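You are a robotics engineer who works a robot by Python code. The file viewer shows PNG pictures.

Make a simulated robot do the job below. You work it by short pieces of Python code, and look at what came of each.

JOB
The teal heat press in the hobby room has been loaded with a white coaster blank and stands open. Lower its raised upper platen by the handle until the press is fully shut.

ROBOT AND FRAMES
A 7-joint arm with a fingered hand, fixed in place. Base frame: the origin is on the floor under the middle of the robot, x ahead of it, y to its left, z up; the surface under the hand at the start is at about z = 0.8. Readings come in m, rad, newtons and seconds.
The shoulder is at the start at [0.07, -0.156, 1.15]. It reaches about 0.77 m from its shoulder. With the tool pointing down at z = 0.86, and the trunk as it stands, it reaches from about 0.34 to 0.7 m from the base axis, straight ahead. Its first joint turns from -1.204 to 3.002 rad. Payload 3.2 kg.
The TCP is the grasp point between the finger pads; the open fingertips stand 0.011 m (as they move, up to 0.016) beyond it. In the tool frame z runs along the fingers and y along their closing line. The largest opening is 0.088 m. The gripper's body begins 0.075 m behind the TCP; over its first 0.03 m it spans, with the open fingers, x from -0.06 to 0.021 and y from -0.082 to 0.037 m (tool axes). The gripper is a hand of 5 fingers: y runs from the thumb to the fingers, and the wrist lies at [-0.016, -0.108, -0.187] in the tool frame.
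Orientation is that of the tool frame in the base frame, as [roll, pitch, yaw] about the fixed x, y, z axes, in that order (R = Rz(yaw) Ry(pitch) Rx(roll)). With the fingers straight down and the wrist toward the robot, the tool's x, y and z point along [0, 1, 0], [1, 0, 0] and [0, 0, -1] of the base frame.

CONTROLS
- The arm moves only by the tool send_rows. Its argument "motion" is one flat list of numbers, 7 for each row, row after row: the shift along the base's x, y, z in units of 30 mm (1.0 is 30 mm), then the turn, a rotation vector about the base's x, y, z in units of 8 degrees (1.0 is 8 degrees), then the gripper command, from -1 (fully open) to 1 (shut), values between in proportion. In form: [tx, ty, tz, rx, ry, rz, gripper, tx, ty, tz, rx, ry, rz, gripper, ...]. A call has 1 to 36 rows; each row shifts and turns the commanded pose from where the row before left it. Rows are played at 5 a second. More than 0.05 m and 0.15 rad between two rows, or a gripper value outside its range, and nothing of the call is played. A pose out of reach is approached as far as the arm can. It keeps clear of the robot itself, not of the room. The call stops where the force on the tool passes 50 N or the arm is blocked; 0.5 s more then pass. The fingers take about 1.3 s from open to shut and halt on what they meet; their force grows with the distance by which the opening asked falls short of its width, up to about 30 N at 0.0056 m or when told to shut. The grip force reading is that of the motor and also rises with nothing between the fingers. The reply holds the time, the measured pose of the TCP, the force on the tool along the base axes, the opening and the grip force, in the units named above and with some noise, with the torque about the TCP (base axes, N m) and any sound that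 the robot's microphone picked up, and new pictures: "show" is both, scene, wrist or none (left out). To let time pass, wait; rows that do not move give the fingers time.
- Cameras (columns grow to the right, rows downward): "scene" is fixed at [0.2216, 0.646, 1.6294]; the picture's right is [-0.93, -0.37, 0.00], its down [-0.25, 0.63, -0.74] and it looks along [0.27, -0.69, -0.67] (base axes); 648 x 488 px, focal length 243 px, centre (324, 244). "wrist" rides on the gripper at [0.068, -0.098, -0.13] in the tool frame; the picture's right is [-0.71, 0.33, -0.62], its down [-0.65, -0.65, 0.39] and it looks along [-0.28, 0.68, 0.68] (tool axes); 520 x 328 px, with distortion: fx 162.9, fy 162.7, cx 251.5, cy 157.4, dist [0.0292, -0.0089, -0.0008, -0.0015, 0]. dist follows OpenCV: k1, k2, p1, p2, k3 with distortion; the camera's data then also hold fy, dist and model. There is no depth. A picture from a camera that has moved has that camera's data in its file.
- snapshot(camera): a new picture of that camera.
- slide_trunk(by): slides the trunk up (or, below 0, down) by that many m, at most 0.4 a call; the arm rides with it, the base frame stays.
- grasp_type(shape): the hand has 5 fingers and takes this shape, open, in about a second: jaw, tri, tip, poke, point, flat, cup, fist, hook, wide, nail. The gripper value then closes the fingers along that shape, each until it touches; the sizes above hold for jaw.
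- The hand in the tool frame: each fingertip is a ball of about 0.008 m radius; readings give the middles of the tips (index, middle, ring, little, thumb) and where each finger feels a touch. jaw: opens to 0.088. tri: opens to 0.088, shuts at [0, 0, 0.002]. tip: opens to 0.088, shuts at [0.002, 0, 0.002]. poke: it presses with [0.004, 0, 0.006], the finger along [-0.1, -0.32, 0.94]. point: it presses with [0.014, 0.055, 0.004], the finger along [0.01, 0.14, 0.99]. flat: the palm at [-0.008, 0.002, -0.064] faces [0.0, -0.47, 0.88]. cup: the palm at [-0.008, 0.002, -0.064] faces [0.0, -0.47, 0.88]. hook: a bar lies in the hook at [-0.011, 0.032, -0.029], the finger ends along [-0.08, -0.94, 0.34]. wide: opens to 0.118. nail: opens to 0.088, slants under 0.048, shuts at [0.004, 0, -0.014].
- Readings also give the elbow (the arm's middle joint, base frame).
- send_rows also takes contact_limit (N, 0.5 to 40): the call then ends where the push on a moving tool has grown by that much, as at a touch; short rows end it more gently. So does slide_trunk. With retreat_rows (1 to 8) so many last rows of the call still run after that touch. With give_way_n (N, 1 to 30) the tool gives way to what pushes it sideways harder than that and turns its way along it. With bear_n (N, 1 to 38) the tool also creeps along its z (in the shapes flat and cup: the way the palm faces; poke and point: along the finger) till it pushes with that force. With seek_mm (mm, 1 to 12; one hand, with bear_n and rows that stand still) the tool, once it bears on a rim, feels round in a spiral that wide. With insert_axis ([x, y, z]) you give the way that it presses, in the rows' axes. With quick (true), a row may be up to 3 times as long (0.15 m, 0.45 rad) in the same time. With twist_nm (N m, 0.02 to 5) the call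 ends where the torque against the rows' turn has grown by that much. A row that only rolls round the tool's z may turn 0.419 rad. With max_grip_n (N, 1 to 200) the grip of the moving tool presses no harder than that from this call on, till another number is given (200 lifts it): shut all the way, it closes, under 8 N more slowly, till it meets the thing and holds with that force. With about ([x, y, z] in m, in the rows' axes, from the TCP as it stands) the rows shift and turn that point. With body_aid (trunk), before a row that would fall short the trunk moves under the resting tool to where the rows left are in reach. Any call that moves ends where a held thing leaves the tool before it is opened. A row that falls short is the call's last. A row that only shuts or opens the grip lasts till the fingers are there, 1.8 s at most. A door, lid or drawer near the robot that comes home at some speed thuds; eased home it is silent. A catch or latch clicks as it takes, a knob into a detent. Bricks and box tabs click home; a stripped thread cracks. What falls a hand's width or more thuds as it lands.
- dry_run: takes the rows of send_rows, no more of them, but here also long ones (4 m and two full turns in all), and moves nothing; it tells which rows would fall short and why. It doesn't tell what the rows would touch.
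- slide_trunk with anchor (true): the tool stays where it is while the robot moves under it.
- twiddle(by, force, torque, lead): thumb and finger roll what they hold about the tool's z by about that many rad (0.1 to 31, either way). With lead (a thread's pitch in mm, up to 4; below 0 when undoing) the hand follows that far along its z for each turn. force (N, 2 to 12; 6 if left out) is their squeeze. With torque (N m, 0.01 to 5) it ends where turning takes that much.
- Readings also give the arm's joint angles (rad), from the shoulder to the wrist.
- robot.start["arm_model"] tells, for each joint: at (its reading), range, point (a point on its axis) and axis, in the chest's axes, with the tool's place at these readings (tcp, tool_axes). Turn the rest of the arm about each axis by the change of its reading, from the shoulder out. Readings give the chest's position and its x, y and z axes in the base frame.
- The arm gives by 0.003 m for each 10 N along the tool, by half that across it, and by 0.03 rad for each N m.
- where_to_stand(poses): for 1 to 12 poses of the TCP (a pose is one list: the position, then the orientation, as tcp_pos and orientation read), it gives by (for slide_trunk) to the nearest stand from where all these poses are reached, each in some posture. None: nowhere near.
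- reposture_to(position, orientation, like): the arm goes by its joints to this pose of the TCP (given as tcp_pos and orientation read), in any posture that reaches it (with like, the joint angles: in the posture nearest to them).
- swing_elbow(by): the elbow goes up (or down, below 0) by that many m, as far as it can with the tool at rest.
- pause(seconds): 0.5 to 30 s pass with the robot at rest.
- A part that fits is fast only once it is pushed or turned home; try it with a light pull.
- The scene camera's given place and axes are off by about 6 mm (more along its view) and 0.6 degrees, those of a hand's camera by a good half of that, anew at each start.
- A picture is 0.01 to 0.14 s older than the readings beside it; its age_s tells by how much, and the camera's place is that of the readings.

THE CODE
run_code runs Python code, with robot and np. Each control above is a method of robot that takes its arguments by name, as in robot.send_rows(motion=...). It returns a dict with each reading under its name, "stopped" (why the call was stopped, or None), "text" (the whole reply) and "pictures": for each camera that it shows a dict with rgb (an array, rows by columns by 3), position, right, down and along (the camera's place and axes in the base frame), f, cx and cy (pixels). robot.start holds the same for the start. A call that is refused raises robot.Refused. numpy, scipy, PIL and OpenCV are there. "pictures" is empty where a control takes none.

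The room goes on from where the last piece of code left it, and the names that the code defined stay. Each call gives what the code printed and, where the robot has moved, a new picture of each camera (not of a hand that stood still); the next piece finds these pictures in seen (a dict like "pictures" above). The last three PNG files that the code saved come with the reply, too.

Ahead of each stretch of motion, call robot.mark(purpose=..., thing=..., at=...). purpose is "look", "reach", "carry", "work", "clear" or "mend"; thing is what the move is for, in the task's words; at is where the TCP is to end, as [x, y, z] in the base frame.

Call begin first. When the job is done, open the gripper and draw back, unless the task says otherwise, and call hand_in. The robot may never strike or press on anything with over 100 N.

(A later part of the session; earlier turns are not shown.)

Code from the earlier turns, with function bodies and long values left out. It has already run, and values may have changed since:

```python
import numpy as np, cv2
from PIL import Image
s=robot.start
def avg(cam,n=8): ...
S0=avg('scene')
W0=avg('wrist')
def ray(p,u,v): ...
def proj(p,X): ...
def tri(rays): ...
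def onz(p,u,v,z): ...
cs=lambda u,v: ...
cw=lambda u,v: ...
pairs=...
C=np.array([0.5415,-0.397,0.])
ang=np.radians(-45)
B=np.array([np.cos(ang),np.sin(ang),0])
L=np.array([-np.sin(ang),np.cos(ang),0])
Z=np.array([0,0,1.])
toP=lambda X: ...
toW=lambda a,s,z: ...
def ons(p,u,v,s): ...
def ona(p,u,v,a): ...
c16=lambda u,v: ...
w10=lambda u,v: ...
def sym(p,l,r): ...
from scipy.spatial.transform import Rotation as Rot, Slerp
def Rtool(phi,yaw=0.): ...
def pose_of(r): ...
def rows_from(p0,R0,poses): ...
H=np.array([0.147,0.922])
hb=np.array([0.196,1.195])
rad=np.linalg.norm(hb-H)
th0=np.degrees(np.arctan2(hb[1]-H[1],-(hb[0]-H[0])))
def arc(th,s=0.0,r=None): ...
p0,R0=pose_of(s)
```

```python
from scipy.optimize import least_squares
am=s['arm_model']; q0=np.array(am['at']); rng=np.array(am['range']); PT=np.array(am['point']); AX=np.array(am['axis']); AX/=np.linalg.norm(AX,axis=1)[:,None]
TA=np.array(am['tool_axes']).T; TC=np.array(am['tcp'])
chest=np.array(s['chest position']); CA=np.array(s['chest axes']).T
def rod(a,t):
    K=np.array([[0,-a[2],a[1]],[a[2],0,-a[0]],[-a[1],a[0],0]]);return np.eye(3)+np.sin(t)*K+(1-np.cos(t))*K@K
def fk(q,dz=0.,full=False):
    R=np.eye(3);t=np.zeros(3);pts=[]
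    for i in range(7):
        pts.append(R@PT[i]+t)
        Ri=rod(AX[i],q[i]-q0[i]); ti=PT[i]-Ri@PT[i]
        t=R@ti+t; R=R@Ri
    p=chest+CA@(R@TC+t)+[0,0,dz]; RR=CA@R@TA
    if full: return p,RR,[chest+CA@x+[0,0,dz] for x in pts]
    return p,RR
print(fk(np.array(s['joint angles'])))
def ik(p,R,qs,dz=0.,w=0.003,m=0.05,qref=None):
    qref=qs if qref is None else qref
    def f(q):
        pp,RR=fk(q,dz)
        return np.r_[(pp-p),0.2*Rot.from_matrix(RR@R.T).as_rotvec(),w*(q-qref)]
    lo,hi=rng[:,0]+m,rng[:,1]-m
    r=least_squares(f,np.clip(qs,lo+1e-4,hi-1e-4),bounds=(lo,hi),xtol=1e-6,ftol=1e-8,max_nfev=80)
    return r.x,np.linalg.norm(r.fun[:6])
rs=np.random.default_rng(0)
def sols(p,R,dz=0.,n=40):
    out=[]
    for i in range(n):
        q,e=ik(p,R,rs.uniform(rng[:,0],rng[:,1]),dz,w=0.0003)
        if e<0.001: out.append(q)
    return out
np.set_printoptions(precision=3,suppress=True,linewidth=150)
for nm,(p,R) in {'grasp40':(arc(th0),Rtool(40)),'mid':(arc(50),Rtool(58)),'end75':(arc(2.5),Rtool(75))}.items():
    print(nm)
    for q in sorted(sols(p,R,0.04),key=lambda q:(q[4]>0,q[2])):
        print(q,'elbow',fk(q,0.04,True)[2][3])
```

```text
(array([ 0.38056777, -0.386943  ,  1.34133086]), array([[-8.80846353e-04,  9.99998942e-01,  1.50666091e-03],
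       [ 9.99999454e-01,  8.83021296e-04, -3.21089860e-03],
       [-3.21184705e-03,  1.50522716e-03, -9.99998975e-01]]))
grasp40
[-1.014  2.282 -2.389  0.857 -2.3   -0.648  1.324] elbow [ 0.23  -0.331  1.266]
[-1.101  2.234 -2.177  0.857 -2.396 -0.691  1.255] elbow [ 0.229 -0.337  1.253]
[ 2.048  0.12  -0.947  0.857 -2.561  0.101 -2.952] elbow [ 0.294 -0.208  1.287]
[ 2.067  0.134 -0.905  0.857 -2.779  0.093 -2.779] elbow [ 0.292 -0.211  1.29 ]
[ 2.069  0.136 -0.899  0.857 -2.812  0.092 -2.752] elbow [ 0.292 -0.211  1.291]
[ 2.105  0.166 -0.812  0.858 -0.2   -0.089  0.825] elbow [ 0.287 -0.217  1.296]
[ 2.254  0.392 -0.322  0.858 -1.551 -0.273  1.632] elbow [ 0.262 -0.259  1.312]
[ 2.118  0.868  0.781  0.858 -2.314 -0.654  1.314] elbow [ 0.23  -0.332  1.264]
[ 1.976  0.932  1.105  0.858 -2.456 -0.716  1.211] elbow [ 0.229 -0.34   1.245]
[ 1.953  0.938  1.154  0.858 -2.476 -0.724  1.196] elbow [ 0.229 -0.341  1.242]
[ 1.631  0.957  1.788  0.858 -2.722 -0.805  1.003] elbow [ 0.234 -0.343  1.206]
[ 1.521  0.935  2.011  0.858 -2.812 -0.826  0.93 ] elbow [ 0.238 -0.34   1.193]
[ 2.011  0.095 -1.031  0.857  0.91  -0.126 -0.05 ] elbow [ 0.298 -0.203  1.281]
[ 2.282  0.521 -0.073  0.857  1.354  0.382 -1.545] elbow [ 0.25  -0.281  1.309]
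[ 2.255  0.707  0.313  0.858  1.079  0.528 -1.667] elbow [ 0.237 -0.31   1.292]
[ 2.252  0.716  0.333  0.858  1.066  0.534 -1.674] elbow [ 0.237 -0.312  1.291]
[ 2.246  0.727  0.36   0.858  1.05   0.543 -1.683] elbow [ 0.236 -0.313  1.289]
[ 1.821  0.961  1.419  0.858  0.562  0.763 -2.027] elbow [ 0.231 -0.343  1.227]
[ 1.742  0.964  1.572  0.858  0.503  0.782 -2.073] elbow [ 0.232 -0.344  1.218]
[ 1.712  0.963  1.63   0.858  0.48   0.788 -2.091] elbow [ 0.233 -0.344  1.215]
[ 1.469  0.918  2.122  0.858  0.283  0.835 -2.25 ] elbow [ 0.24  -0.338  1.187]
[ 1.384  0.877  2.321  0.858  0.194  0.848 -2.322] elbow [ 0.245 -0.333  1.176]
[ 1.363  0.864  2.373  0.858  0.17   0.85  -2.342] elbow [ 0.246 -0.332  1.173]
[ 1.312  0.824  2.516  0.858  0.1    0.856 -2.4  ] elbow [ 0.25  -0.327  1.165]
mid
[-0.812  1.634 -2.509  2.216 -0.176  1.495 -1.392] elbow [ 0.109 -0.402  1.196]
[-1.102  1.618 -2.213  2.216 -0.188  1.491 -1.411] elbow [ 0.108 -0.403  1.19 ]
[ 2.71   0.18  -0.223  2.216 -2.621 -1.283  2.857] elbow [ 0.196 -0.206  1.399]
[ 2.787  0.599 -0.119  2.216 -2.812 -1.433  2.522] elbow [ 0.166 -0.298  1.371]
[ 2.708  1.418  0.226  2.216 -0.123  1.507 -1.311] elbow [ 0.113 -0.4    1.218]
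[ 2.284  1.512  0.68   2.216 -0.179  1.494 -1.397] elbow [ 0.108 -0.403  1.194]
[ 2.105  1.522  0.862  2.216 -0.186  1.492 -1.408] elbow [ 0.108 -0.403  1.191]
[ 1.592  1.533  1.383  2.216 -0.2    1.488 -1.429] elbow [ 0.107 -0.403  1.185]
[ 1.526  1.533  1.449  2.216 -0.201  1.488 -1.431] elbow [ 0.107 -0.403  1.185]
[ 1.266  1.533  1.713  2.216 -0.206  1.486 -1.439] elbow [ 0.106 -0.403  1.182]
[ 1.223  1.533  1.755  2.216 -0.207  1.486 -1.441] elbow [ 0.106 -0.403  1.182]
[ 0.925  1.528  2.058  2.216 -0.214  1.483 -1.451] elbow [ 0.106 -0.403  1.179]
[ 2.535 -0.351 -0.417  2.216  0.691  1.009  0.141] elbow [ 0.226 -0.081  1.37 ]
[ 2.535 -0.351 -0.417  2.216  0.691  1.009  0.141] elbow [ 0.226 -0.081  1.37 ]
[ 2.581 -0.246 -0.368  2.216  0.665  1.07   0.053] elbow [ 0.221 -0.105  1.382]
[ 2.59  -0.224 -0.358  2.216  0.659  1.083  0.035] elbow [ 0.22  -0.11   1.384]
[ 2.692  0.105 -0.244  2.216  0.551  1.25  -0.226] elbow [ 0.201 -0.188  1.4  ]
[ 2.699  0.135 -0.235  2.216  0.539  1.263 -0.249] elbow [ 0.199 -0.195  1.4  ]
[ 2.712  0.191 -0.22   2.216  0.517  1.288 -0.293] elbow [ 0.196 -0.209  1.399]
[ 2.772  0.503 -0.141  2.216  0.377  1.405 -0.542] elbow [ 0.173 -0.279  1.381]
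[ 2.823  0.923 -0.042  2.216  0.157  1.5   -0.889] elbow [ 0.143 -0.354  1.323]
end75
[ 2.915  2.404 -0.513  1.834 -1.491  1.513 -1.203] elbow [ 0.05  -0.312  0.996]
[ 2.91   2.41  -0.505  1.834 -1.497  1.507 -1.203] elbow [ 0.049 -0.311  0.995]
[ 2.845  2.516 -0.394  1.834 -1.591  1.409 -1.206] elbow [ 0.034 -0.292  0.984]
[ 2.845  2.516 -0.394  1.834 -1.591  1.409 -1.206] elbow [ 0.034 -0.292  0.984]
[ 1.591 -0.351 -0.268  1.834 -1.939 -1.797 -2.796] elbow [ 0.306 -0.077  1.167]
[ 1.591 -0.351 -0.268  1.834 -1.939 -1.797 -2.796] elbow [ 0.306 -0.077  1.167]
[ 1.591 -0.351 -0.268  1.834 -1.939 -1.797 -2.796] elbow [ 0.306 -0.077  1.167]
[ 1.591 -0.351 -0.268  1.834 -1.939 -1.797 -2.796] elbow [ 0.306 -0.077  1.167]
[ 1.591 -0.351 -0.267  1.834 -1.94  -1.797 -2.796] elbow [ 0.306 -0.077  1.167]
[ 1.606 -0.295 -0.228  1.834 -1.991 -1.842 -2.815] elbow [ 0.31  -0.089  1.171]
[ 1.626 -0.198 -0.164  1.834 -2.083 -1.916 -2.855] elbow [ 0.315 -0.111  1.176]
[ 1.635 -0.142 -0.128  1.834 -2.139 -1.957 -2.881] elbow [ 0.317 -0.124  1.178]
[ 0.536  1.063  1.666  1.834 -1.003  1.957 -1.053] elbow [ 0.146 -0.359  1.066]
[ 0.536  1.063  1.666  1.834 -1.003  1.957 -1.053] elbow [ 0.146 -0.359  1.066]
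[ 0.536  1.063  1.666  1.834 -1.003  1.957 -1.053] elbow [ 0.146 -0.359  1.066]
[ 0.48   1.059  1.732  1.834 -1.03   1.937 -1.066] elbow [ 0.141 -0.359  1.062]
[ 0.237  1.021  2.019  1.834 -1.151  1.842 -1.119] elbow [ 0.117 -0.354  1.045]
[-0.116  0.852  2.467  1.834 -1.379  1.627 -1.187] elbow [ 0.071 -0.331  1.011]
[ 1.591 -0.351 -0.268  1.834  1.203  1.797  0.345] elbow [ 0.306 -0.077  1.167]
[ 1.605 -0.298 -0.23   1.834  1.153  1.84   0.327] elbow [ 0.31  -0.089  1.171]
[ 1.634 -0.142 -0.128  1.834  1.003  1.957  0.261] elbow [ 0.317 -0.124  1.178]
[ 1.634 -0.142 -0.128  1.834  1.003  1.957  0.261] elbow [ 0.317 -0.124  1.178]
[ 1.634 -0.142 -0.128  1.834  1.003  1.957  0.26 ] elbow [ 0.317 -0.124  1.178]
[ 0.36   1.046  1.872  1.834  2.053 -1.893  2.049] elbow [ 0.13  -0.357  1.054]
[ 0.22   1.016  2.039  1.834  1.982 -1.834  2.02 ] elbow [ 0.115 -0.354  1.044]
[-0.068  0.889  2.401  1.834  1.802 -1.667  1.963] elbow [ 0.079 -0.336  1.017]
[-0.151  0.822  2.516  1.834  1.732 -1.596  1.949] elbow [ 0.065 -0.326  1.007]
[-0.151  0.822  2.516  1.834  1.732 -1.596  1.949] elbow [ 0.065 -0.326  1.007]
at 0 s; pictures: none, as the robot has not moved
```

```python
def arcsolve(f0,f1,dz,qs,pr=True):
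    Rg=Rtool(f0)
    ps=[(arc(th0)-0.08*Rg[:,2],Rg)]+[(arc(th0+(2.5-th0)*t),Rtool(f0+(f1-f0)*t)) for t in np.linspace(0,1,11)]
    q=qs.copy();Q=[]
    for p,R in ps:
        q,e=ik(p,R,q,dz,w=0.002,m=0.08)
        q,e=ik(p,R,q,dz,w=0.0003,m=0.08)
        Q.append(q)
        if pr:
            pts=fk(q,dz,True)[2]
            print(q,round(e,4),'el',pts[3],'wr',toP(pts[5]))
    return Q
for f0,f1,dz in [(42,70,0.0),(42,60,0.0),(42,70,0.04)]:
  for qs in (np.array([2.3,0.7,0.2,1.3,0.8,0.7,-1.5]),np.array([1.6,1.0,1.4,1.3,0.2,0.9,-2.0])):
    print(f0,f1,dz);Q=arcsolve(f0,f1,dz,qs)
```

```text
42 70 0.0
[ 2.622  0.747  0.31   1.132  1.077  0.722 -1.802] 0.0 el [ 0.186 -0.318  1.3  ] wr [-0.063 -0.016  1.321]
[ 2.289  0.701  0.356  0.815  1.12   0.545 -1.774] 0.0 el [ 0.235 -0.308  1.259] wr [-0.009 -0.016  1.262]
[ 2.567  0.82   0.29   1.25   0.77   0.731 -1.508] 0.0 el [ 0.188 -0.332  1.282] wr [-0.059 -0.016  1.256]
[ 2.765  0.909  0.216  1.566  0.588  0.911 -1.39 ] 0.0 el [ 0.153 -0.348  1.286] wr [-0.109 -0.016  1.242]
[ 2.887  1.067  0.209  1.825  0.417  1.113 -1.386] 0.0 el [ 0.128 -0.37   1.264] wr [-0.157 -0.016  1.22 ]
[ 2.887  1.321  0.289  2.041  0.202  1.314 -1.482] 0.0 el [ 0.113 -0.394  1.21 ] wr [-0.201 -0.016  1.19 ]
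[ 2.887  1.459  0.236  2.212  0.013  1.455 -1.484] 0.0 el [ 0.105 -0.402  1.176] wr [-0.241 -0.016  1.154]
[ 2.82   1.49   0.157  2.328 -0.158  1.584 -1.399] 0.0 el [ 0.104 -0.403  1.164] wr [-0.276 -0.016  1.111]
[ 2.559  1.351  0.203  2.375 -0.242  1.754 -1.187] 0.0 el [ 0.126 -0.397  1.185] wr [-0.304 -0.016  1.062]
[ 2.174  1.238  0.374  2.343 -0.332  1.927 -1.035] 0.0 el [ 0.159 -0.387  1.18 ] wr [-0.325 -0.016  1.01 ]
[ 1.051  1.324  1.358  2.235 -0.698  1.927 -1.17 ] 0.0 el [ 0.143 -0.39   1.101] wr [-0.338 -0.016  0.954]
[ 0.62   1.201  1.671  2.064 -0.887  1.927 -1.142] 0.0 el [ 0.139 -0.377  1.057] wr [-0.343 -0.016  0.897]
42 70 0.0
[ 1.916  1.057  1.642  1.132  0.517  1.037 -2.195] 0.0 el [ 0.207 -0.358  1.201] wr [-0.063 -0.016  1.321]
[ 1.791  0.932  1.615  0.815  0.501  0.793 -2.149] 0.0 el [ 0.236 -0.338  1.188] wr [-0.009 -0.016  1.262]
[ 1.789  1.145  1.613  1.251  0.377  0.972 -1.993] 0.0 el [ 0.195 -0.37   1.179] wr [-0.059 -0.016  1.256]
[ 1.777  1.29   1.607  1.566  0.286  1.11  -1.883] 0.0 el [ 0.163 -0.387  1.17 ] wr [-0.109 -0.016  1.242]
[ 1.753  1.403  1.589  1.825  0.195  1.23  -1.782] 0.0 el [ 0.138 -0.396  1.163] wr [-0.157 -0.016  1.22 ]
[ 1.715  1.488  1.554  2.041  0.09   1.342 -1.68 ] 0.0 el [ 0.118 -0.401  1.156] wr [-0.201 -0.016  1.19 ]
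[ 1.657  1.543  1.498  2.212 -0.042  1.454 -1.574] 0.0 el [ 0.105 -0.403  1.151] wr [-0.241 -0.016  1.154]
[ 1.577  1.557  1.418  2.328 -0.203  1.572 -1.464] 0.0 el [ 0.101 -0.404  1.146] wr [-0.276 -0.016  1.111]
[ 1.477  1.521  1.32   2.375 -0.38   1.701 -1.353] 0.0 el [ 0.108 -0.402  1.139] wr [-0.304 -0.016  1.062]
[ 1.368  1.433  1.22   2.343 -0.541  1.834 -1.243] 0.0 el [ 0.127 -0.398  1.128] wr [-0.325 -0.016  1.01 ]
[ 1.051  1.324  1.358  2.235 -0.698  1.927 -1.17 ] 0.0 el [ 0.143 -0.39   1.101] wr [-0.338 -0.016  0.954]
[ 0.62   1.201  1.671  2.064 -0.887  1.927 -1.142] 0.0 el [ 0.139 -0.377  1.057] wr [-0.343 -0.016  0.897]
42 60 0.0
[ 2.622  0.747  0.31   1.132  1.077  0.722 -1.802] 0.0 el [ 0.186 -0.318  1.3  ] wr [-0.063 -0.016  1.321]
[ 2.289  0.701  0.356  0.815  1.12   0.545 -1.774] 0.0 el [ 0.235 -0.308  1.259] wr [-0.009 -0.016  1.262]
[ 2.567  0.81   0.285  1.237  0.815  0.722 -1.538] 0.0 el [ 0.189 -0.33   1.284] wr [-0.058 -0.016  1.26 ]
[ 2.77   0.89   0.211  1.547  0.659  0.89  -1.431] 0.0 el [ 0.154 -0.345  1.29 ] wr [-0.107 -0.016  1.249]
[ 2.887  1.072  0.24   1.803  0.496  1.099 -1.454] 0.0 el [ 0.127 -0.371  1.264] wr [-0.154 -0.016  1.231]
[ 2.887  1.319  0.333  2.021  0.307  1.301 -1.544] 0.0 el [ 0.113 -0.394  1.212] wr [-0.199 -0.016  1.205]
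[ 2.887  1.465  0.302  2.2    0.142  1.442 -1.552] 0.0 el [ 0.104 -0.402  1.176] wr [-0.239 -0.016  1.172]
[ 2.836  1.547  0.238  2.332 -0.028  1.553 -1.507] 0.0 el [ 0.099 -0.404  1.154] wr [-0.274 -0.016  1.133]
[ 2.687  1.464  0.194  2.403 -0.134  1.672 -1.325] 0.0 el [ 0.108 -0.402  1.166] wr [-0.303 -0.016  1.089]
[ 2.386  1.285  0.274  2.403 -0.174  1.821 -1.082] 0.0 el [ 0.142 -0.392  1.187] wr [-0.325 -0.016  1.04 ]
[ 1.894  1.257  0.578  2.33  -0.323  1.927 -1.015] 0.0 el [ 0.164 -0.387  1.156] wr [-0.34  -0.016  0.988]
[ 1.119  1.265  1.22   2.194 -0.572  1.927 -1.067] 0.0 el [ 0.155 -0.385  1.097] wr [-0.346 -0.016  0.934]
42 60 0.0
[ 1.916  1.057  1.642  1.132  0.517  1.037 -2.195] 0.0 el [ 0.207 -0.358  1.201] wr [-0.063 -0.016  1.321]
[ 1.791  0.932  1.615  0.815  0.501  0.793 -2.149] 0.0 el [ 0.236 -0.338  1.188] wr [-0.009 -0.016  1.262]
[ 1.796  1.138  1.615  1.238  0.402  0.978 -2.016] 0.0 el [ 0.196 -0.369  1.18 ] wr [-0.058 -0.016  1.26 ]
[ 1.79   1.279  1.612  1.547  0.335  1.12  -1.921] 0.0 el [ 0.165 -0.385  1.172] wr [-0.107 -0.016  1.249]
[ 1.773  1.39   1.599  1.804  0.27   1.241 -1.831] 0.0 el [ 0.14  -0.395  1.165] wr [-0.154 -0.016  1.231]
[ 1.742  1.477  1.572  2.021  0.192  1.349 -1.737] 0.0 el [ 0.12  -0.4    1.159] wr [-0.199 -0.016  1.205]
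[ 1.694  1.538  1.525  2.2    0.091  1.451 -1.636] 0.0 el [ 0.106 -0.403  1.153] wr [-0.239 -0.016  1.172]
[ 1.624  1.565  1.455  2.332 -0.04   1.553 -1.526] 0.0 el [ 0.099 -0.404  1.148] wr [-0.274 -0.016  1.133]
[ 1.533  1.549  1.365  2.404 -0.197  1.658 -1.41 ] 0.0 el [ 0.102 -0.403  1.143] wr [-0.303 -0.016  1.089]
[ 1.428  1.484  1.265  2.403 -0.354  1.766 -1.29 ] 0.0 el [ 0.116 -0.401  1.134] wr [-0.325 -0.016  1.04 ]
[ 1.321  1.379  1.177  2.33  -0.477  1.866 -1.168] 0.0 el [ 0.137 -0.395  1.121] wr [-0.34  -0.016  0.988]
[ 1.12   1.265  1.219  2.194 -0.572  1.927 -1.067] 0.0 el [ 0.155 -0.385  1.097] wr [-0.346 -0.016  0.934]
42 70 0.04
[ 2.618  0.766  0.243  1.228  0.95   0.711 -1.623] 0.0 el [ 0.185 -0.323  1.335] wr [-0.063 -0.016  1.321]
[ 2.266  0.714  0.298  0.895  0.965  0.533 -1.553] 0.0 el [ 0.235 -0.312  1.293] wr [-0.009 -0.016  1.262]
[ 2.525  0.825  0.24   1.302  0.658  0.738 -1.342] 0.0 el [ 0.192 -0.333  1.316] wr [-0.059 -0.016  1.256]
[ 2.712  0.903  0.163  1.604  0.496  0.924 -1.242] 0.0 el [ 0.16  -0.348  1.321] wr [-0.109 -0.016  1.242]
[ 2.845  0.953  0.075  1.851  0.377  1.099 -1.159] 0.0 el [ 0.139 -0.357  1.321] wr [-0.157 -0.016  1.22 ]
[ 2.887  1.165  0.099  2.052  0.187  1.308 -1.231] 0.0 el [ 0.122 -0.383  1.28 ] wr [-0.201 -0.016  1.19 ]
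[ 2.867  1.187  0.035  2.203  0.063  1.475 -1.144] 0.0 el [ 0.122 -0.386  1.273] wr [-0.241 -0.016  1.154]
[ 2.694  1.172  0.065  2.292 -0.053  1.653 -1.034] 0.0 el [ 0.137 -0.384  1.266] wr [-0.276 -0.016  1.111]
[ 2.403  1.092  0.169  2.308 -0.126  1.843 -0.891] 0.0 el [ 0.17  -0.374  1.259] wr [-0.304 -0.016  1.062]
[ 1.681  1.282  0.76   2.246 -0.481  1.927 -1.051] 0.0 el [ 0.161 -0.388  1.179] wr [-0.325 -0.016  1.01 ]
[ 0.833  1.243  1.487  2.112 -0.765  1.927 -1.115] 0.0 el [ 0.147 -0.382  1.116] wr [-0.338 -0.016  0.954]
[ 0.558  1.107  1.664  1.917 -0.918  1.927 -1.066] 0.0 el [ 0.144 -0.365  1.076] wr [-0.343 -0.016  0.897]
42 70 0.04
[ 1.848  1.124  1.612  1.228  0.468  1.018 -2.083] 0.0 el [ 0.197 -0.367  1.227] wr [-0.063 -0.016  1.321]
[ 1.723  0.984  1.58   0.895  0.436  0.775 -2.014] 0.0 el [ 0.229 -0.347  1.214] wr [-0.009 -0.016  1.262]
[ 1.721  1.182  1.58   1.302  0.311  0.952 -1.873] 0.0 el [ 0.188 -0.375  1.208] wr [-0.059 -0.016  1.256]
[ 1.706  1.32   1.571  1.604  0.214  1.093 -1.768] 0.0 el [ 0.158 -0.389  1.202] wr [-0.109 -0.016  1.242]
[ 1.678  1.424  1.549  1.851  0.115  1.219 -1.669] 0.0 el [ 0.133 -0.397  1.196] wr [-0.157 -0.016  1.22 ]
[ 1.634  1.498  1.508  2.052  0.001  1.339 -1.568] 0.0 el [ 0.116 -0.401  1.191] wr [-0.201 -0.016  1.19 ]
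[ 1.57   1.535  1.446  2.203 -0.138  1.463 -1.464] 0.0 el [ 0.107 -0.403  1.186] wr [-0.241 -0.016  1.154]
[ 1.486  1.525  1.364  2.292 -0.297  1.596 -1.357] 0.0 el [ 0.108 -0.403  1.181] wr [-0.276 -0.016  1.111]
[ 1.386  1.462  1.27   2.308 -0.456  1.736 -1.251] 0.0 el [ 0.121 -0.4    1.172] wr [-0.304 -0.016  1.062]
[ 1.278  1.352  1.186  2.246 -0.585  1.875 -1.145] 0.0 el [ 0.143 -0.392  1.157] wr [-0.325 -0.016  1.01 ]
[ 0.833  1.243  1.486  2.112 -0.765  1.927 -1.114] 0.0 el [ 0.147 -0.382  1.116] wr [-0.338 -0.016  0.954]
[ 0.558  1.107  1.664  1.917 -0.918  1.927 -1.066] 0.0 el [ 0.144 -0.365  1.076] wr [-0.343 -0.016  0.897]
at 0 s; pictures: none, as the robot has not moved
```

```python
qs0=np.array(s['joint angles'])
corn=np.array([[x,y,z] for x in(-0.061,0.024) for y in(-0.061,0.062) for z in(-0.119,0.011)]+[[0.068,-0.098,-0.13]])
def sweep(qa,qb):
    for t in np.linspace(0,1,11):
        q=qa+(qb-qa)*t;p,R,pts=fk(q,0,True)
        P=np.array([toP(p+R@c) for c in corn])
        print(round(t,1),'tcp',toP(p),'amax %.3f smin %.3f zmin %.3f zmax %.3f'%(P[:,0].max(),P[:,1].min(),P[:,2].min(),P[:,2].max()),'wr',toP(pts[5]))
Rg=Rtool(42); ppre=arc(th0,0.008)-0.09*Rg[:,2]
for qs in (np.array([2.3,0.7,0.2,1.3,0.8,0.7,-1.5]),np.array([2.2,1.0,0.9,1.3,0.6,0.9,-2.0]),np.array([1.6,1.0,1.4,1.3,0.2,0.9,-2.0])):
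    q,e=ik(ppre,Rg,qs,0,w=0.001);print(q,e,fk(q,0,True)[2][3]);sweep(qs0,q)
for uv in [(700/2.5,125/2.5),(722/2.5,140/2.5),(1250/2.5,112/2.5)]:
    print([ona(S0,*uv,a) for a in (0.1,0.265)])
print('mug shelf',ona(S0,*cs(523,65),0.265), toP(onz(S0,*cs(650,165),1.209)))
```

```text
[ 2.629  0.731  0.326  1.139  1.089  0.748 -1.811] 8.117576430669861e-06 [ 0.187 -0.315  1.303]
0.0 tcp [-0.121 -0.107  1.341] amax -0.034 smin -0.193 zmin 1.330 zmax 1.471 wr [-0.186 -0.194  1.528]
0.1 tcp [-0.075 -0.038  1.339] amax 0.002 smin -0.143 zmin 1.306 zmax 1.480 wr [-0.139 -0.186  1.483]
0.2 tcp [-0.043  0.022  1.363] amax 0.023 smin -0.116 zmin 1.310 zmax 1.507 wr [-0.101 -0.172  1.438]
0.3 tcp [-0.016  0.056  1.406] amax 0.057 smin -0.088 zmin 1.333 zmax 1.525 wr [-0.074 -0.152  1.395]
0.4 tcp [0.014 0.053 1.452] amax 0.083 smin -0.090 zmin 1.320 zmax 1.539 wr [-0.056 -0.128  1.358]
0.5 tcp [0.052 0.019 1.478] amax 0.107 smin -0.100 zmin 1.322 zmax 1.559 wr [-0.047 -0.102  1.329]
0.6 tcp [ 0.093 -0.027  1.469] amax 0.127 smin -0.107 zmin 1.323 zmax 1.540 wr [-0.044 -0.075  1.309]
0.7 tcp [ 0.13  -0.063  1.424] amax 0.151 smin -0.126 zmin 1.314 zmax 1.487 wr [-0.046 -0.05   1.299]
0.8 tcp [ 0.152 -0.07   1.359] amax 0.183 smin -0.136 zmin 1.296 zmax 1.448 wr [-0.052 -0.029  1.3  ]
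0.9 tcp [ 0.154 -0.043  1.297] amax 0.201 smin -0.111 zmin 1.240 zmax 1.415 wr [-0.06  -0.015  1.31 ]
1.0 tcp [0.136 0.008 1.262] amax 0.189 smin -0.053 zmin 1.213 zmax 1.392 wr [-0.069 -0.008  1.329]
[ 2.323  0.987  1.012  1.139  0.746  0.962 -2.026] 2.9170664250793196e-06 [ 0.194 -0.35   1.246]
0.0 tcp [-0.121 -0.107  1.341] amax -0.034 smin -0.193 zmin 1.330 zmax 1.471 wr [-0.186 -0.194  1.528]
0.1 tcp [-0.075 -0.024  1.309] amax 0.000 smin -0.127 zmin 1.280 zmax 1.446 wr [-0.118 -0.173  1.46 ]
0.2 tcp [-0.048  0.053  1.305] amax 0.022 smin -0.098 zmin 1.254 zmax 1.450 wr [-0.072 -0.144  1.39 ]
0.3 tcp [-0.027  0.107  1.329] amax 0.052 smin -0.043 zmin 1.266 zmax 1.454 wr [-0.045 -0.108  1.328]
0.4 tcp [0.001 0.124 1.367] amax 0.078 smin -0.022 zmin 1.240 zmax 1.453 wr [-0.035 -0.07   1.278]
0.5 tcp [0.04  0.104 1.395] amax 0.107 smin -0.023 zmin 1.240 zmax 1.475 wr [-0.036 -0.033  1.246]
0.6 tcp [0.085 0.063 1.394] amax 0.129 smin -0.027 zmin 1.250 zmax 1.463 wr [-0.044 -0.001  1.233]
0.7 tcp [0.124 0.022 1.362] amax 0.142 smin -0.041 zmin 1.255 zmax 1.426 wr [-0.053  0.021  1.238]
0.8 tcp [ 0.146 -0.001  1.315] amax 0.176 smin -0.069 zmin 1.250 zmax 1.407 wr [-0.061  0.029  1.259]
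0.9 tcp [ 0.148 -0.003  1.274] amax 0.196 smin -0.071 zmin 1.218 zmax 1.393 wr [-0.066  0.02   1.291]
1.0 tcp [0.136 0.008 1.262] amax 0.189 smin -0.053 zmin 1.213 zmax 1.392 wr [-0.069 -0.008  1.329]
[ 1.927  1.039  1.647  1.139  0.515  1.067 -2.196] 5.464113239148435e-06 [ 0.21  -0.355  1.204]
0.0 tcp [-0.121 -0.107  1.341] amax -0.034 smin -0.193 zmin 1.330 zmax 1.471 wr [-0.186 -0.194  1.528]
0.1 tcp [-0.077 -0.005  1.282] amax -0.004 smin -0.112 zmin 1.256 zmax 1.416 wr [-0.102 -0.152  1.439]
0.2 tcp [-0.063  0.093  1.253] amax 0.011 smin -0.068 zmin 1.205 zmax 1.397 wr [-0.054 -0.102  1.346]
0.3 tcp [-0.057  0.167  1.261] amax 0.025 smin 0.005 zmin 1.198 zmax 1.389 wr [-0.037 -0.048  1.266]
0.4 tcp [-0.039  0.202  1.294] amax 0.043 smin 0.061 zmin 1.172 zmax 1.379 wr [-0.042  0.004  1.207]
0.5 tcp [-0.     0.196  1.325] amax 0.073 smin 0.067 zmin 1.174 zmax 1.405 wr [-0.058  0.049  1.177]
0.6 tcp [0.05  0.159 1.333] amax 0.101 smin 0.057 zmin 1.195 zmax 1.400 wr [-0.074  0.081  1.175]
0.7 tcp [0.096 0.112 1.314] amax 0.113 smin 0.041 zmin 1.215 zmax 1.378 wr [-0.084  0.095  1.196]
0.8 tcp [0.125 0.07  1.282] amax 0.157 smin 0.001 zmin 1.216 zmax 1.379 wr [-0.085  0.086  1.235]
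0.9 tcp [0.137 0.037 1.259] amax 0.185 smin -0.030 zmin 1.202 zmax 1.380 wr [-0.078  0.052  1.281]
1.0 tcp [0.136 0.008 1.262] amax 0.189 smin -0.053 zmin 1.213 zmax 1.392 wr [-0.069 -0.008  1.329]
[array([0.1  , 0.219, 1.556]), array([0.265, 0.174, 1.545])]
[array([0.1  , 0.188, 1.539]), array([0.265, 0.138, 1.525])]
[array([ 0.1  , -0.886,  1.547]), array([ 0.265, -1.103,  1.534])]
mug shelf [ 0.265 -0.144  1.209] [ 0.068 -0.129  1.209]
at 0 s; pictures: none, as the robot has not moved
```

```python
Rg=Rtool(42); ppre=arc(th0,0.010)-0.10*Rg[:,2]
qpre,e=ik(ppre,Rg,np.array([2.2,1.0,0.95,1.3,0.6,0.9,-2.0]),0,w=0.001);print(qpre,e)
robot.mark(purpose="reach",thing="handle of the heat press's upper platen",at=[float(x) for x in arc(th0,0.010)])
r=robot.reposture_to(position=[float(x) for x in ppre],orientation=[float(x) for x in Rot.from_matrix(Rg).as_euler('xyz')],like=[float(x) for x in qpre])
print(r['text'])
S1=avg('scene',5);W1=avg('wrist',8)
Image.fromarray(W1['rgb']).resize((1560,984),Image.LANCZOS).save('wr_full.png')
Image.fromarray(S1['rgb'][60:260,270:470]).resize((1200,1200),Image.LANCZOS).save('sc_crop.png')
print(proj(W1,[arc(th0,0.041),arc(th0,-0.041)]))
```

```text
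[ 2.324  0.993  1.048  1.159  0.738  0.994 -2.043] 2.7039333471324463e-06
clock: 5.2
tcp_pos: [0.6394, -0.4804, 1.2692]
orientation: [2.407, 0.002, 0.78]
wrist_force: [0.3, -0.5, -0.2]
torque: [0.01, 0.0, 0.02]
finger_gap: 0.0879
gripper_force: 0.0
shape: jaw
fingertips: [[0.0088, 0.0494, -0.0006], [-0.0095, 0.0515, 0.0036], [-0.0285, 0.0506, -0.0009], [-0.0452, 0.0463, -0.0198], [0.0, -0.0523, 0.0019]]
joint angles: [2.391, 0.97, 0.948, 1.169, 0.773, 0.986, -2.012]
elbow: [0.1902, -0.3468, 1.2544]
trunk travel left (down, up): [-0.775, 0.065]
chest position: [0.0022, -0.0023, 1.1474]
chest axes: [[1.0, 0.0, -0.0007], [0.0, 1.0, 0.0018], [0.0007, -0.0018, 1.0]]
[[191.372 192.448]
 [233.67  223.126]]
at 5 s; pictures: scene, wrist, wr_full.png, sc_crop.png
```

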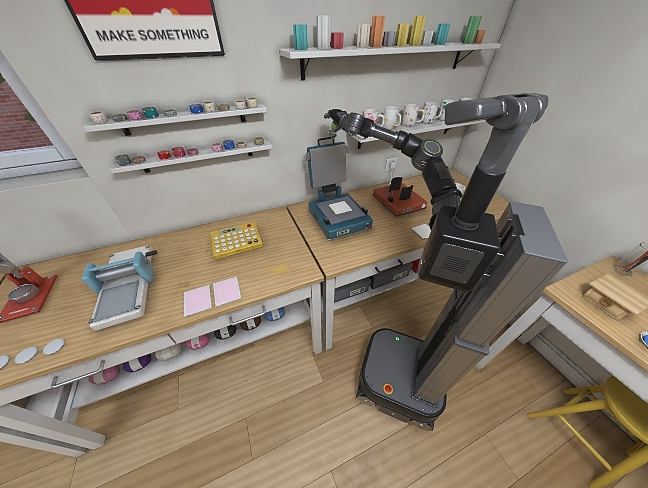

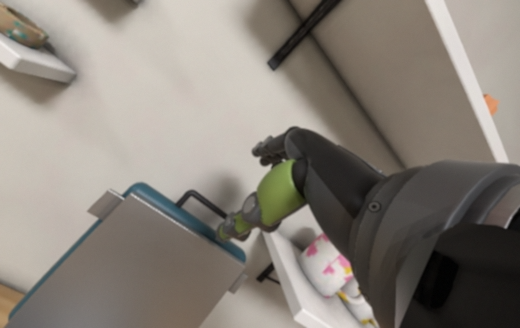

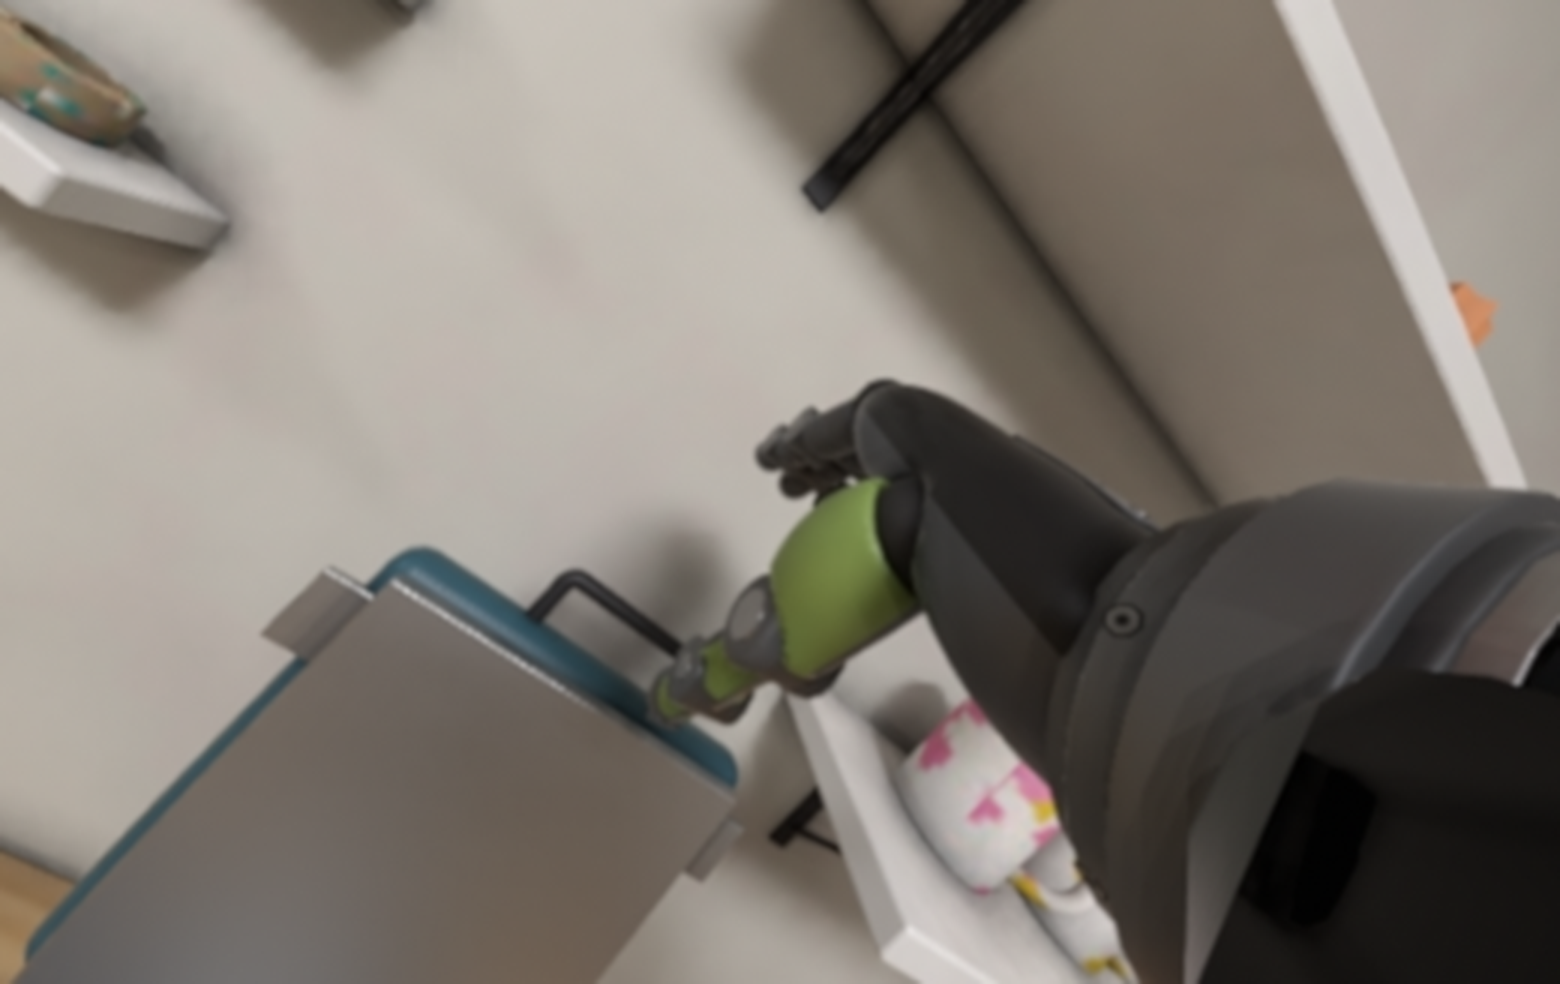

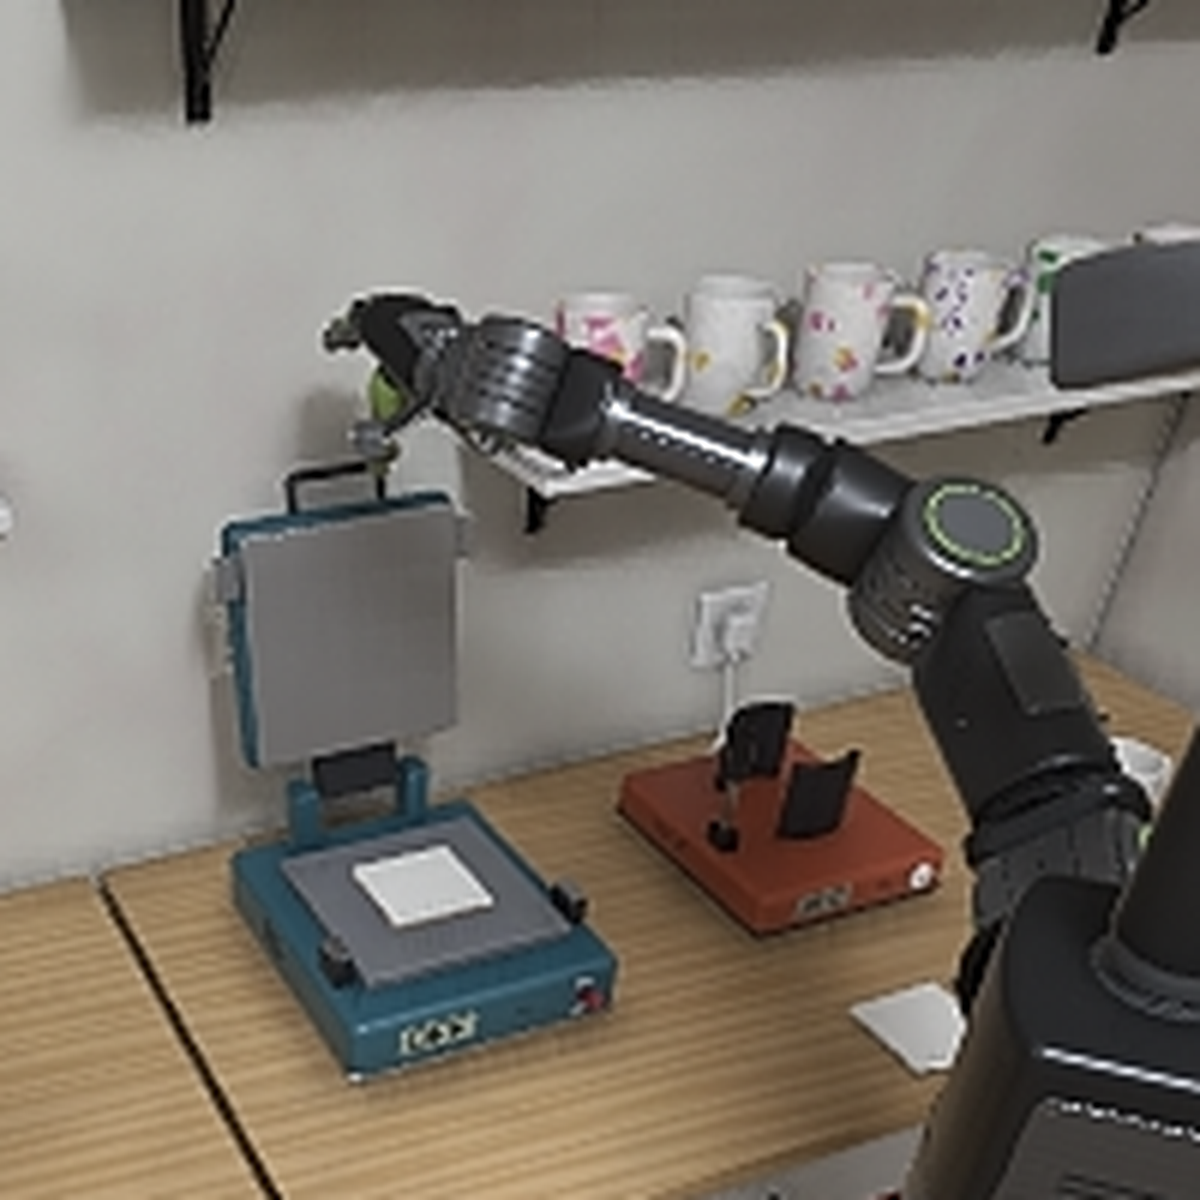

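```python
im=Image.fromarray(W1['rgb'][170:300,80:260]).resize((1440,1040),Image.BICUBIC);im.save('wr_crop.png')
w3=lambda u,v:((u+.5)/3-.5,(v+.5)/3-.5)
for k,(a,b) in {'handleL':((425,190),(574,578)),'legL':((430,280),(533,618)),'utopL':((300,358),(395,585)),'utopR':((862,265),(735,800)),'tabLtop':((232,405),(325,570)),'tabLbot':((240,515),(262,632))}.items():
    X,e=tri([ray(S0,*c16(*a)),ray(W1,*w3(*b))]);print(k,toP(X),np.round(e,4))
print('W1 only',ons(W1,*w3(395,585),0.097),ons(W1,*w3(735,800),-0.097),ons(W1,*w3(574,578),0.041))
print(sym(W1,w3(395,585),w3(735,800)))
print('cam',toP(W1['position']))
print('shelf corner',toP(tri([ray(S0,*cs(650,165)),ray(W1,*w3(905,928))])[0]))
print('bracket',toP(tri([ray(S1,270+198/6,60+122/6),ray(W1,*w3(812,200))])[0]))
```

```text
handleL [0.192 0.042 1.197] [0. 0.]
legL [0.188 0.043 1.171] [0.001 0.001]
utopL [0.17  0.095 1.161] [0.001 0.001]
utopR [ 0.196 -0.114  1.148] [0.003 0.003]
tabLtop [0.173 0.117 1.149] [0.002 0.002]
tabLbot [0.171 0.118 1.116] [0.002 0.002]
W1 only [0.191 0.097 1.148] [ 0.178 -0.097  1.158] [0.199 0.041 1.193]
(np.float64(0.0008410957617753163), array([0.176, 0.096, 1.158]), array([ 0.177, -0.096,  1.159]))
cam [-0.032  0.079  1.301]
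shelf corner [ 0.124 -0.164  1.187]
bracket [0.284 0.076 1.432]
at 5 s; pictures: wr_crop.png
```

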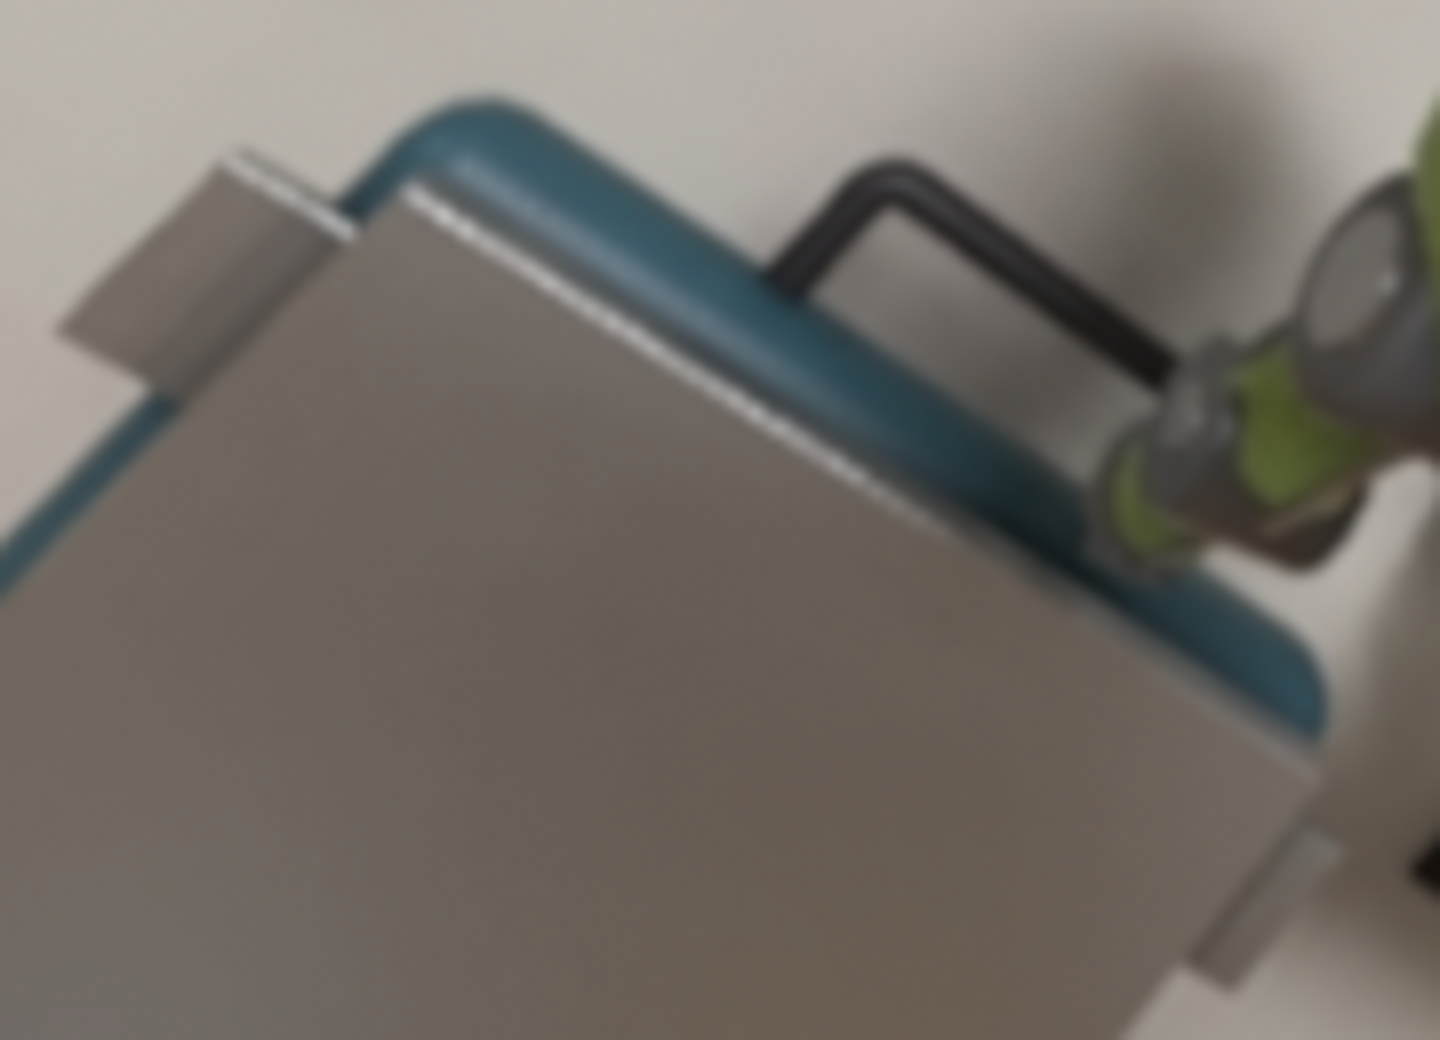

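```python
w8=lambda u,v:(80+(u+.5)/8-.5,170+(v+.5)/8-.5)
names=['cx','cy','yaw','w','zp','cw','zc','th','fa','fz','hr','hu','hw','t1','t2','tw','tu']
x0=np.array([0.5415,-0.397,-45,0.097,0.89,0.0475,0.90,99,0.137,0.973,0.23,0.025,0.041,0.18,0.147,0.117,0.005])
def model(x):
    d=dict(zip(names,x));an=np.radians(d['yaw'])
    b=np.array([np.cos(an),np.sin(an),0]);l=np.array([-np.sin(an),np.cos(an),0]);c=np.array([d['cx'],d['cy'],0])
    Wd=lambda a,s_,z:c+a*b+s_*l+z*Z
    t=np.radians(d['th']);er=np.array([-np.cos(t),np.sin(t)]);eu=np.array([np.sin(t),np.cos(t)])
    def lid(r_,s_,u):
        v=np.array([d['fa'],d['fz']])+r_*er+u*eu;return Wd(v[0],s_,v[1])
    w=d['w'];k=d['cw']
    P={'pBL':Wd(w,w,d['zp']),'pBR':Wd(w,-w,d['zp']),'pFR':Wd(-w,-w,d['zp']),'pFL':Wd(-w,w,d['zp']),
       'cBL':Wd(k,k,d['zc']),'cBR':Wd(k,-k,d['zc']),'cFR':Wd(-k,-k,d['zc']),'cFL':Wd(-k,k,d['zc']),
       'uBL':lid(0,w,0),'uBR':lid(0,-w,0),'uTL':lid(2*w,w,0),'uTR':lid(2*w,-w,0),
       'hL':lid(d['hr'],d['hw'],d['hu']),'hR':lid(d['hr'],-d['hw'],d['hu']),'lL':lid(d['hr']-0.03,d['hw'],d['hu']),'lR':lid(d['hr']-0.03,-d['hw'],d['hu']),
       'tL1':lid(d['t1'],d['tw'],d['tu']),'tL2':lid(d['t2'],d['tw'],d['tu']),'tR1':lid(d['t1'],-d['tw'],d['tu']),'tR2':lid(d['t2'],-d['tw'],d['tu'])}
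    return P
obs=[]
for k in ['cBL','cBR','cFR','cFL','pBL','pBR','pFR','pFL']:
    obs+=[(0,k,cs(*pairs[k][0]),0.5),(1,k,cw(*pairs[k][1]),0.5)]
obs+=[(0,'uBL',c16(345,950),.6),(0,'uBR',c16(865,840),.6),(0,'uTL',c16(305,365),.6),(0,'uTR',c16(862,275),.6),(0,'hL',c16(425,190),.4),(0,'hR',c16(660,152),.4),(0,'tL1',c16(228,410),1.),(0,'tL2',c16(240,520),1.),(0,'tR1',c16(905,295),1.),(0,'tR2',c16(908,405),1.)]
obs+=[(1,'uBL',w10(278,442),.6),(1,'uBR',w10(385,930),.8),(1,'tL1',w10(612,195),.7),(1,'tL2',w10(543,238),.7)]
obs+=[(2,'uTL',w8(405,197),.5),(2,'uTR',w8(1318,780),.7),(2,'tL1',w8(228,163),.5),(2,'tL2',w8(55,330),.5),(2,'tR1',w8(1342,850),.7),(2,'tR2',w8(1230,992),.7),(2,'hL',w8(892,176),.5)]
lobs=[(2,'hL','hR',w8(1160,375),.4),(2,'hL','lL',w8(785,285),.4),(2,'uTL','uBL',w8(0,598),.5),(2,'uTL','uBL',w3(30,962),.7),(2,'uTR','uBR',w8(1120,1040),.5),(2,'uTR','uBR',w3(598,982),.7),(0,'hL','lL',c16(430,280),.4),(0,'hR','lR',c16(665,240),.4)]
def corr(p,v):
    M=np.stack([p['right'],p['down'],p['along']],1);q=dict(p)
    M2=M@Rot.from_rotvec(v[3:]).as_matrix();q['position']=np.array(p['position'])+M@v[:3]
    q['right'],q['down'],q['along']=M2.T;return q
def cams(x): return [corr(S0,x[17:23]),corr(W0,x[23:29]),corr(W1,x[23:29])]
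def res(x):
    P=model(x[:17]);cm=cams(x);o=[]
    for c,k,uv,sg in obs:o+=list((proj(cm[c],P[k])[0]-uv)/sg)
    for c,k1,k2,uv,sg in lobs:
        a,b=proj(cm[c],[P[k1],P[k2]]);d=(b-a)/np.linalg.norm(b-a);e=np.array(uv)-a;o.append((d[0]*e[1]-d[1]*e[0])/sg)
    o+=list(x[17:23]/np.array([.004,.004,.007,.007,.007,.007]))+list(x[23:29]/np.array([.002,.002,.004,.004,.004,.004]))
    return np.array(o)
fit=least_squares(res,np.r_[x0,np.zeros(12)],x_scale=np.r_[[.001,.001,.3],[.001]*4,.3,[.001]*9,[.003]*12],loss='soft_l1')
xf=fit.x;d=dict(zip(names,xf));print({k:round(v,4) for k,v in d.items()},xf[17:],np.sqrt(np.mean(fit.fun**2)))
P=model(xf[:17])
for k in P: print(k,toP(P[k]))
t=np.radians(d['th'])
A=np.array([[1-np.cos(t),np.sin(t)],[np.sin(t),np.cos(t)-1]]);ru=np.linalg.solve(A,[d['fa']-d['w'],d['fz']-d['zc']]);print('hinge',d['w']+ru[0],d['zc']-ru[1])
cm=cams(xf)
def overlay(p,pts,box,sc,name):
    im=cv2.resize(p['rgb'][box[1]:box[3],box[0]:box[2]],None,fx=sc,fy=sc,interpolation=cv2.INTER_CUBIC)
    for u,v in proj(p,pts):
        cv2.circle(im,(int((u-box[0]+.5)*sc),int((v-box[1]+.5)*sc)),4,(255,0,0),-1)
    Image.fromarray(im).save(name)
pc,Rc=pose_of(r)
tips=[pc+Rc@np.array(t_) for t_ in r['fingertips']]
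overlay(cm[2],list(P.values())+tips,(70,120,300,310),6,'wr_crop.png')
```

```text
{'cx': np.float64(0.5444), 'cy': np.float64(-0.4012), 'yaw': np.float64(-45.1859), 'w': np.float64(0.0982), 'zp': np.float64(0.886), 'cw': np.float64(0.0484), 'zc': np.float64(0.8974), 'th': np.float64(99.4909), 'fa': np.float64(0.1365), 'fz': np.float64(0.9653), 'hr': np.float64(0.2329), 'hu': np.float64(0.0267), 'hw': np.float64(0.0409), 't1': np.float64(0.1818), 't2': np.float64(0.1486), 'tw': np.float64(0.12), 'tu': np.float64(0.0109)} [-0.    -0.001 -0.003 -0.002 -0.    -0.005  0.001  0.001 -0.004  0.002  0.006 -0.002] 0.6437639786647323
pBL [0.104 0.097 0.886]
pBR [ 0.103 -0.099  0.886]
pFR [-0.093 -0.099  0.886]
pFL [-0.093  0.098  0.886]
cBL [0.054 0.047 0.897]
cBR [ 0.053 -0.049  0.897]
cFR [-0.044 -0.049  0.897]
cFL [-0.043  0.048  0.897]
uBL [0.142 0.097 0.965]
uBR [ 0.141 -0.1    0.965]
uTL [0.174 0.097 1.159]
uTR [ 0.174 -0.1    1.159]
hL [0.206 0.039 1.191]
hR [ 0.206 -0.042  1.191]
lL [0.201 0.039 1.161]
lR [ 0.201 -0.042  1.161]
tL1 [0.183 0.119 1.143]
tL2 [0.177 0.119 1.11 ]
tR1 [ 0.182 -0.122  1.143]
tR2 [ 0.176 -0.121  1.11 ]
hinge 0.14612437711573606 0.9151355696285918
at 5 s; pictures: wr_crop.png
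```

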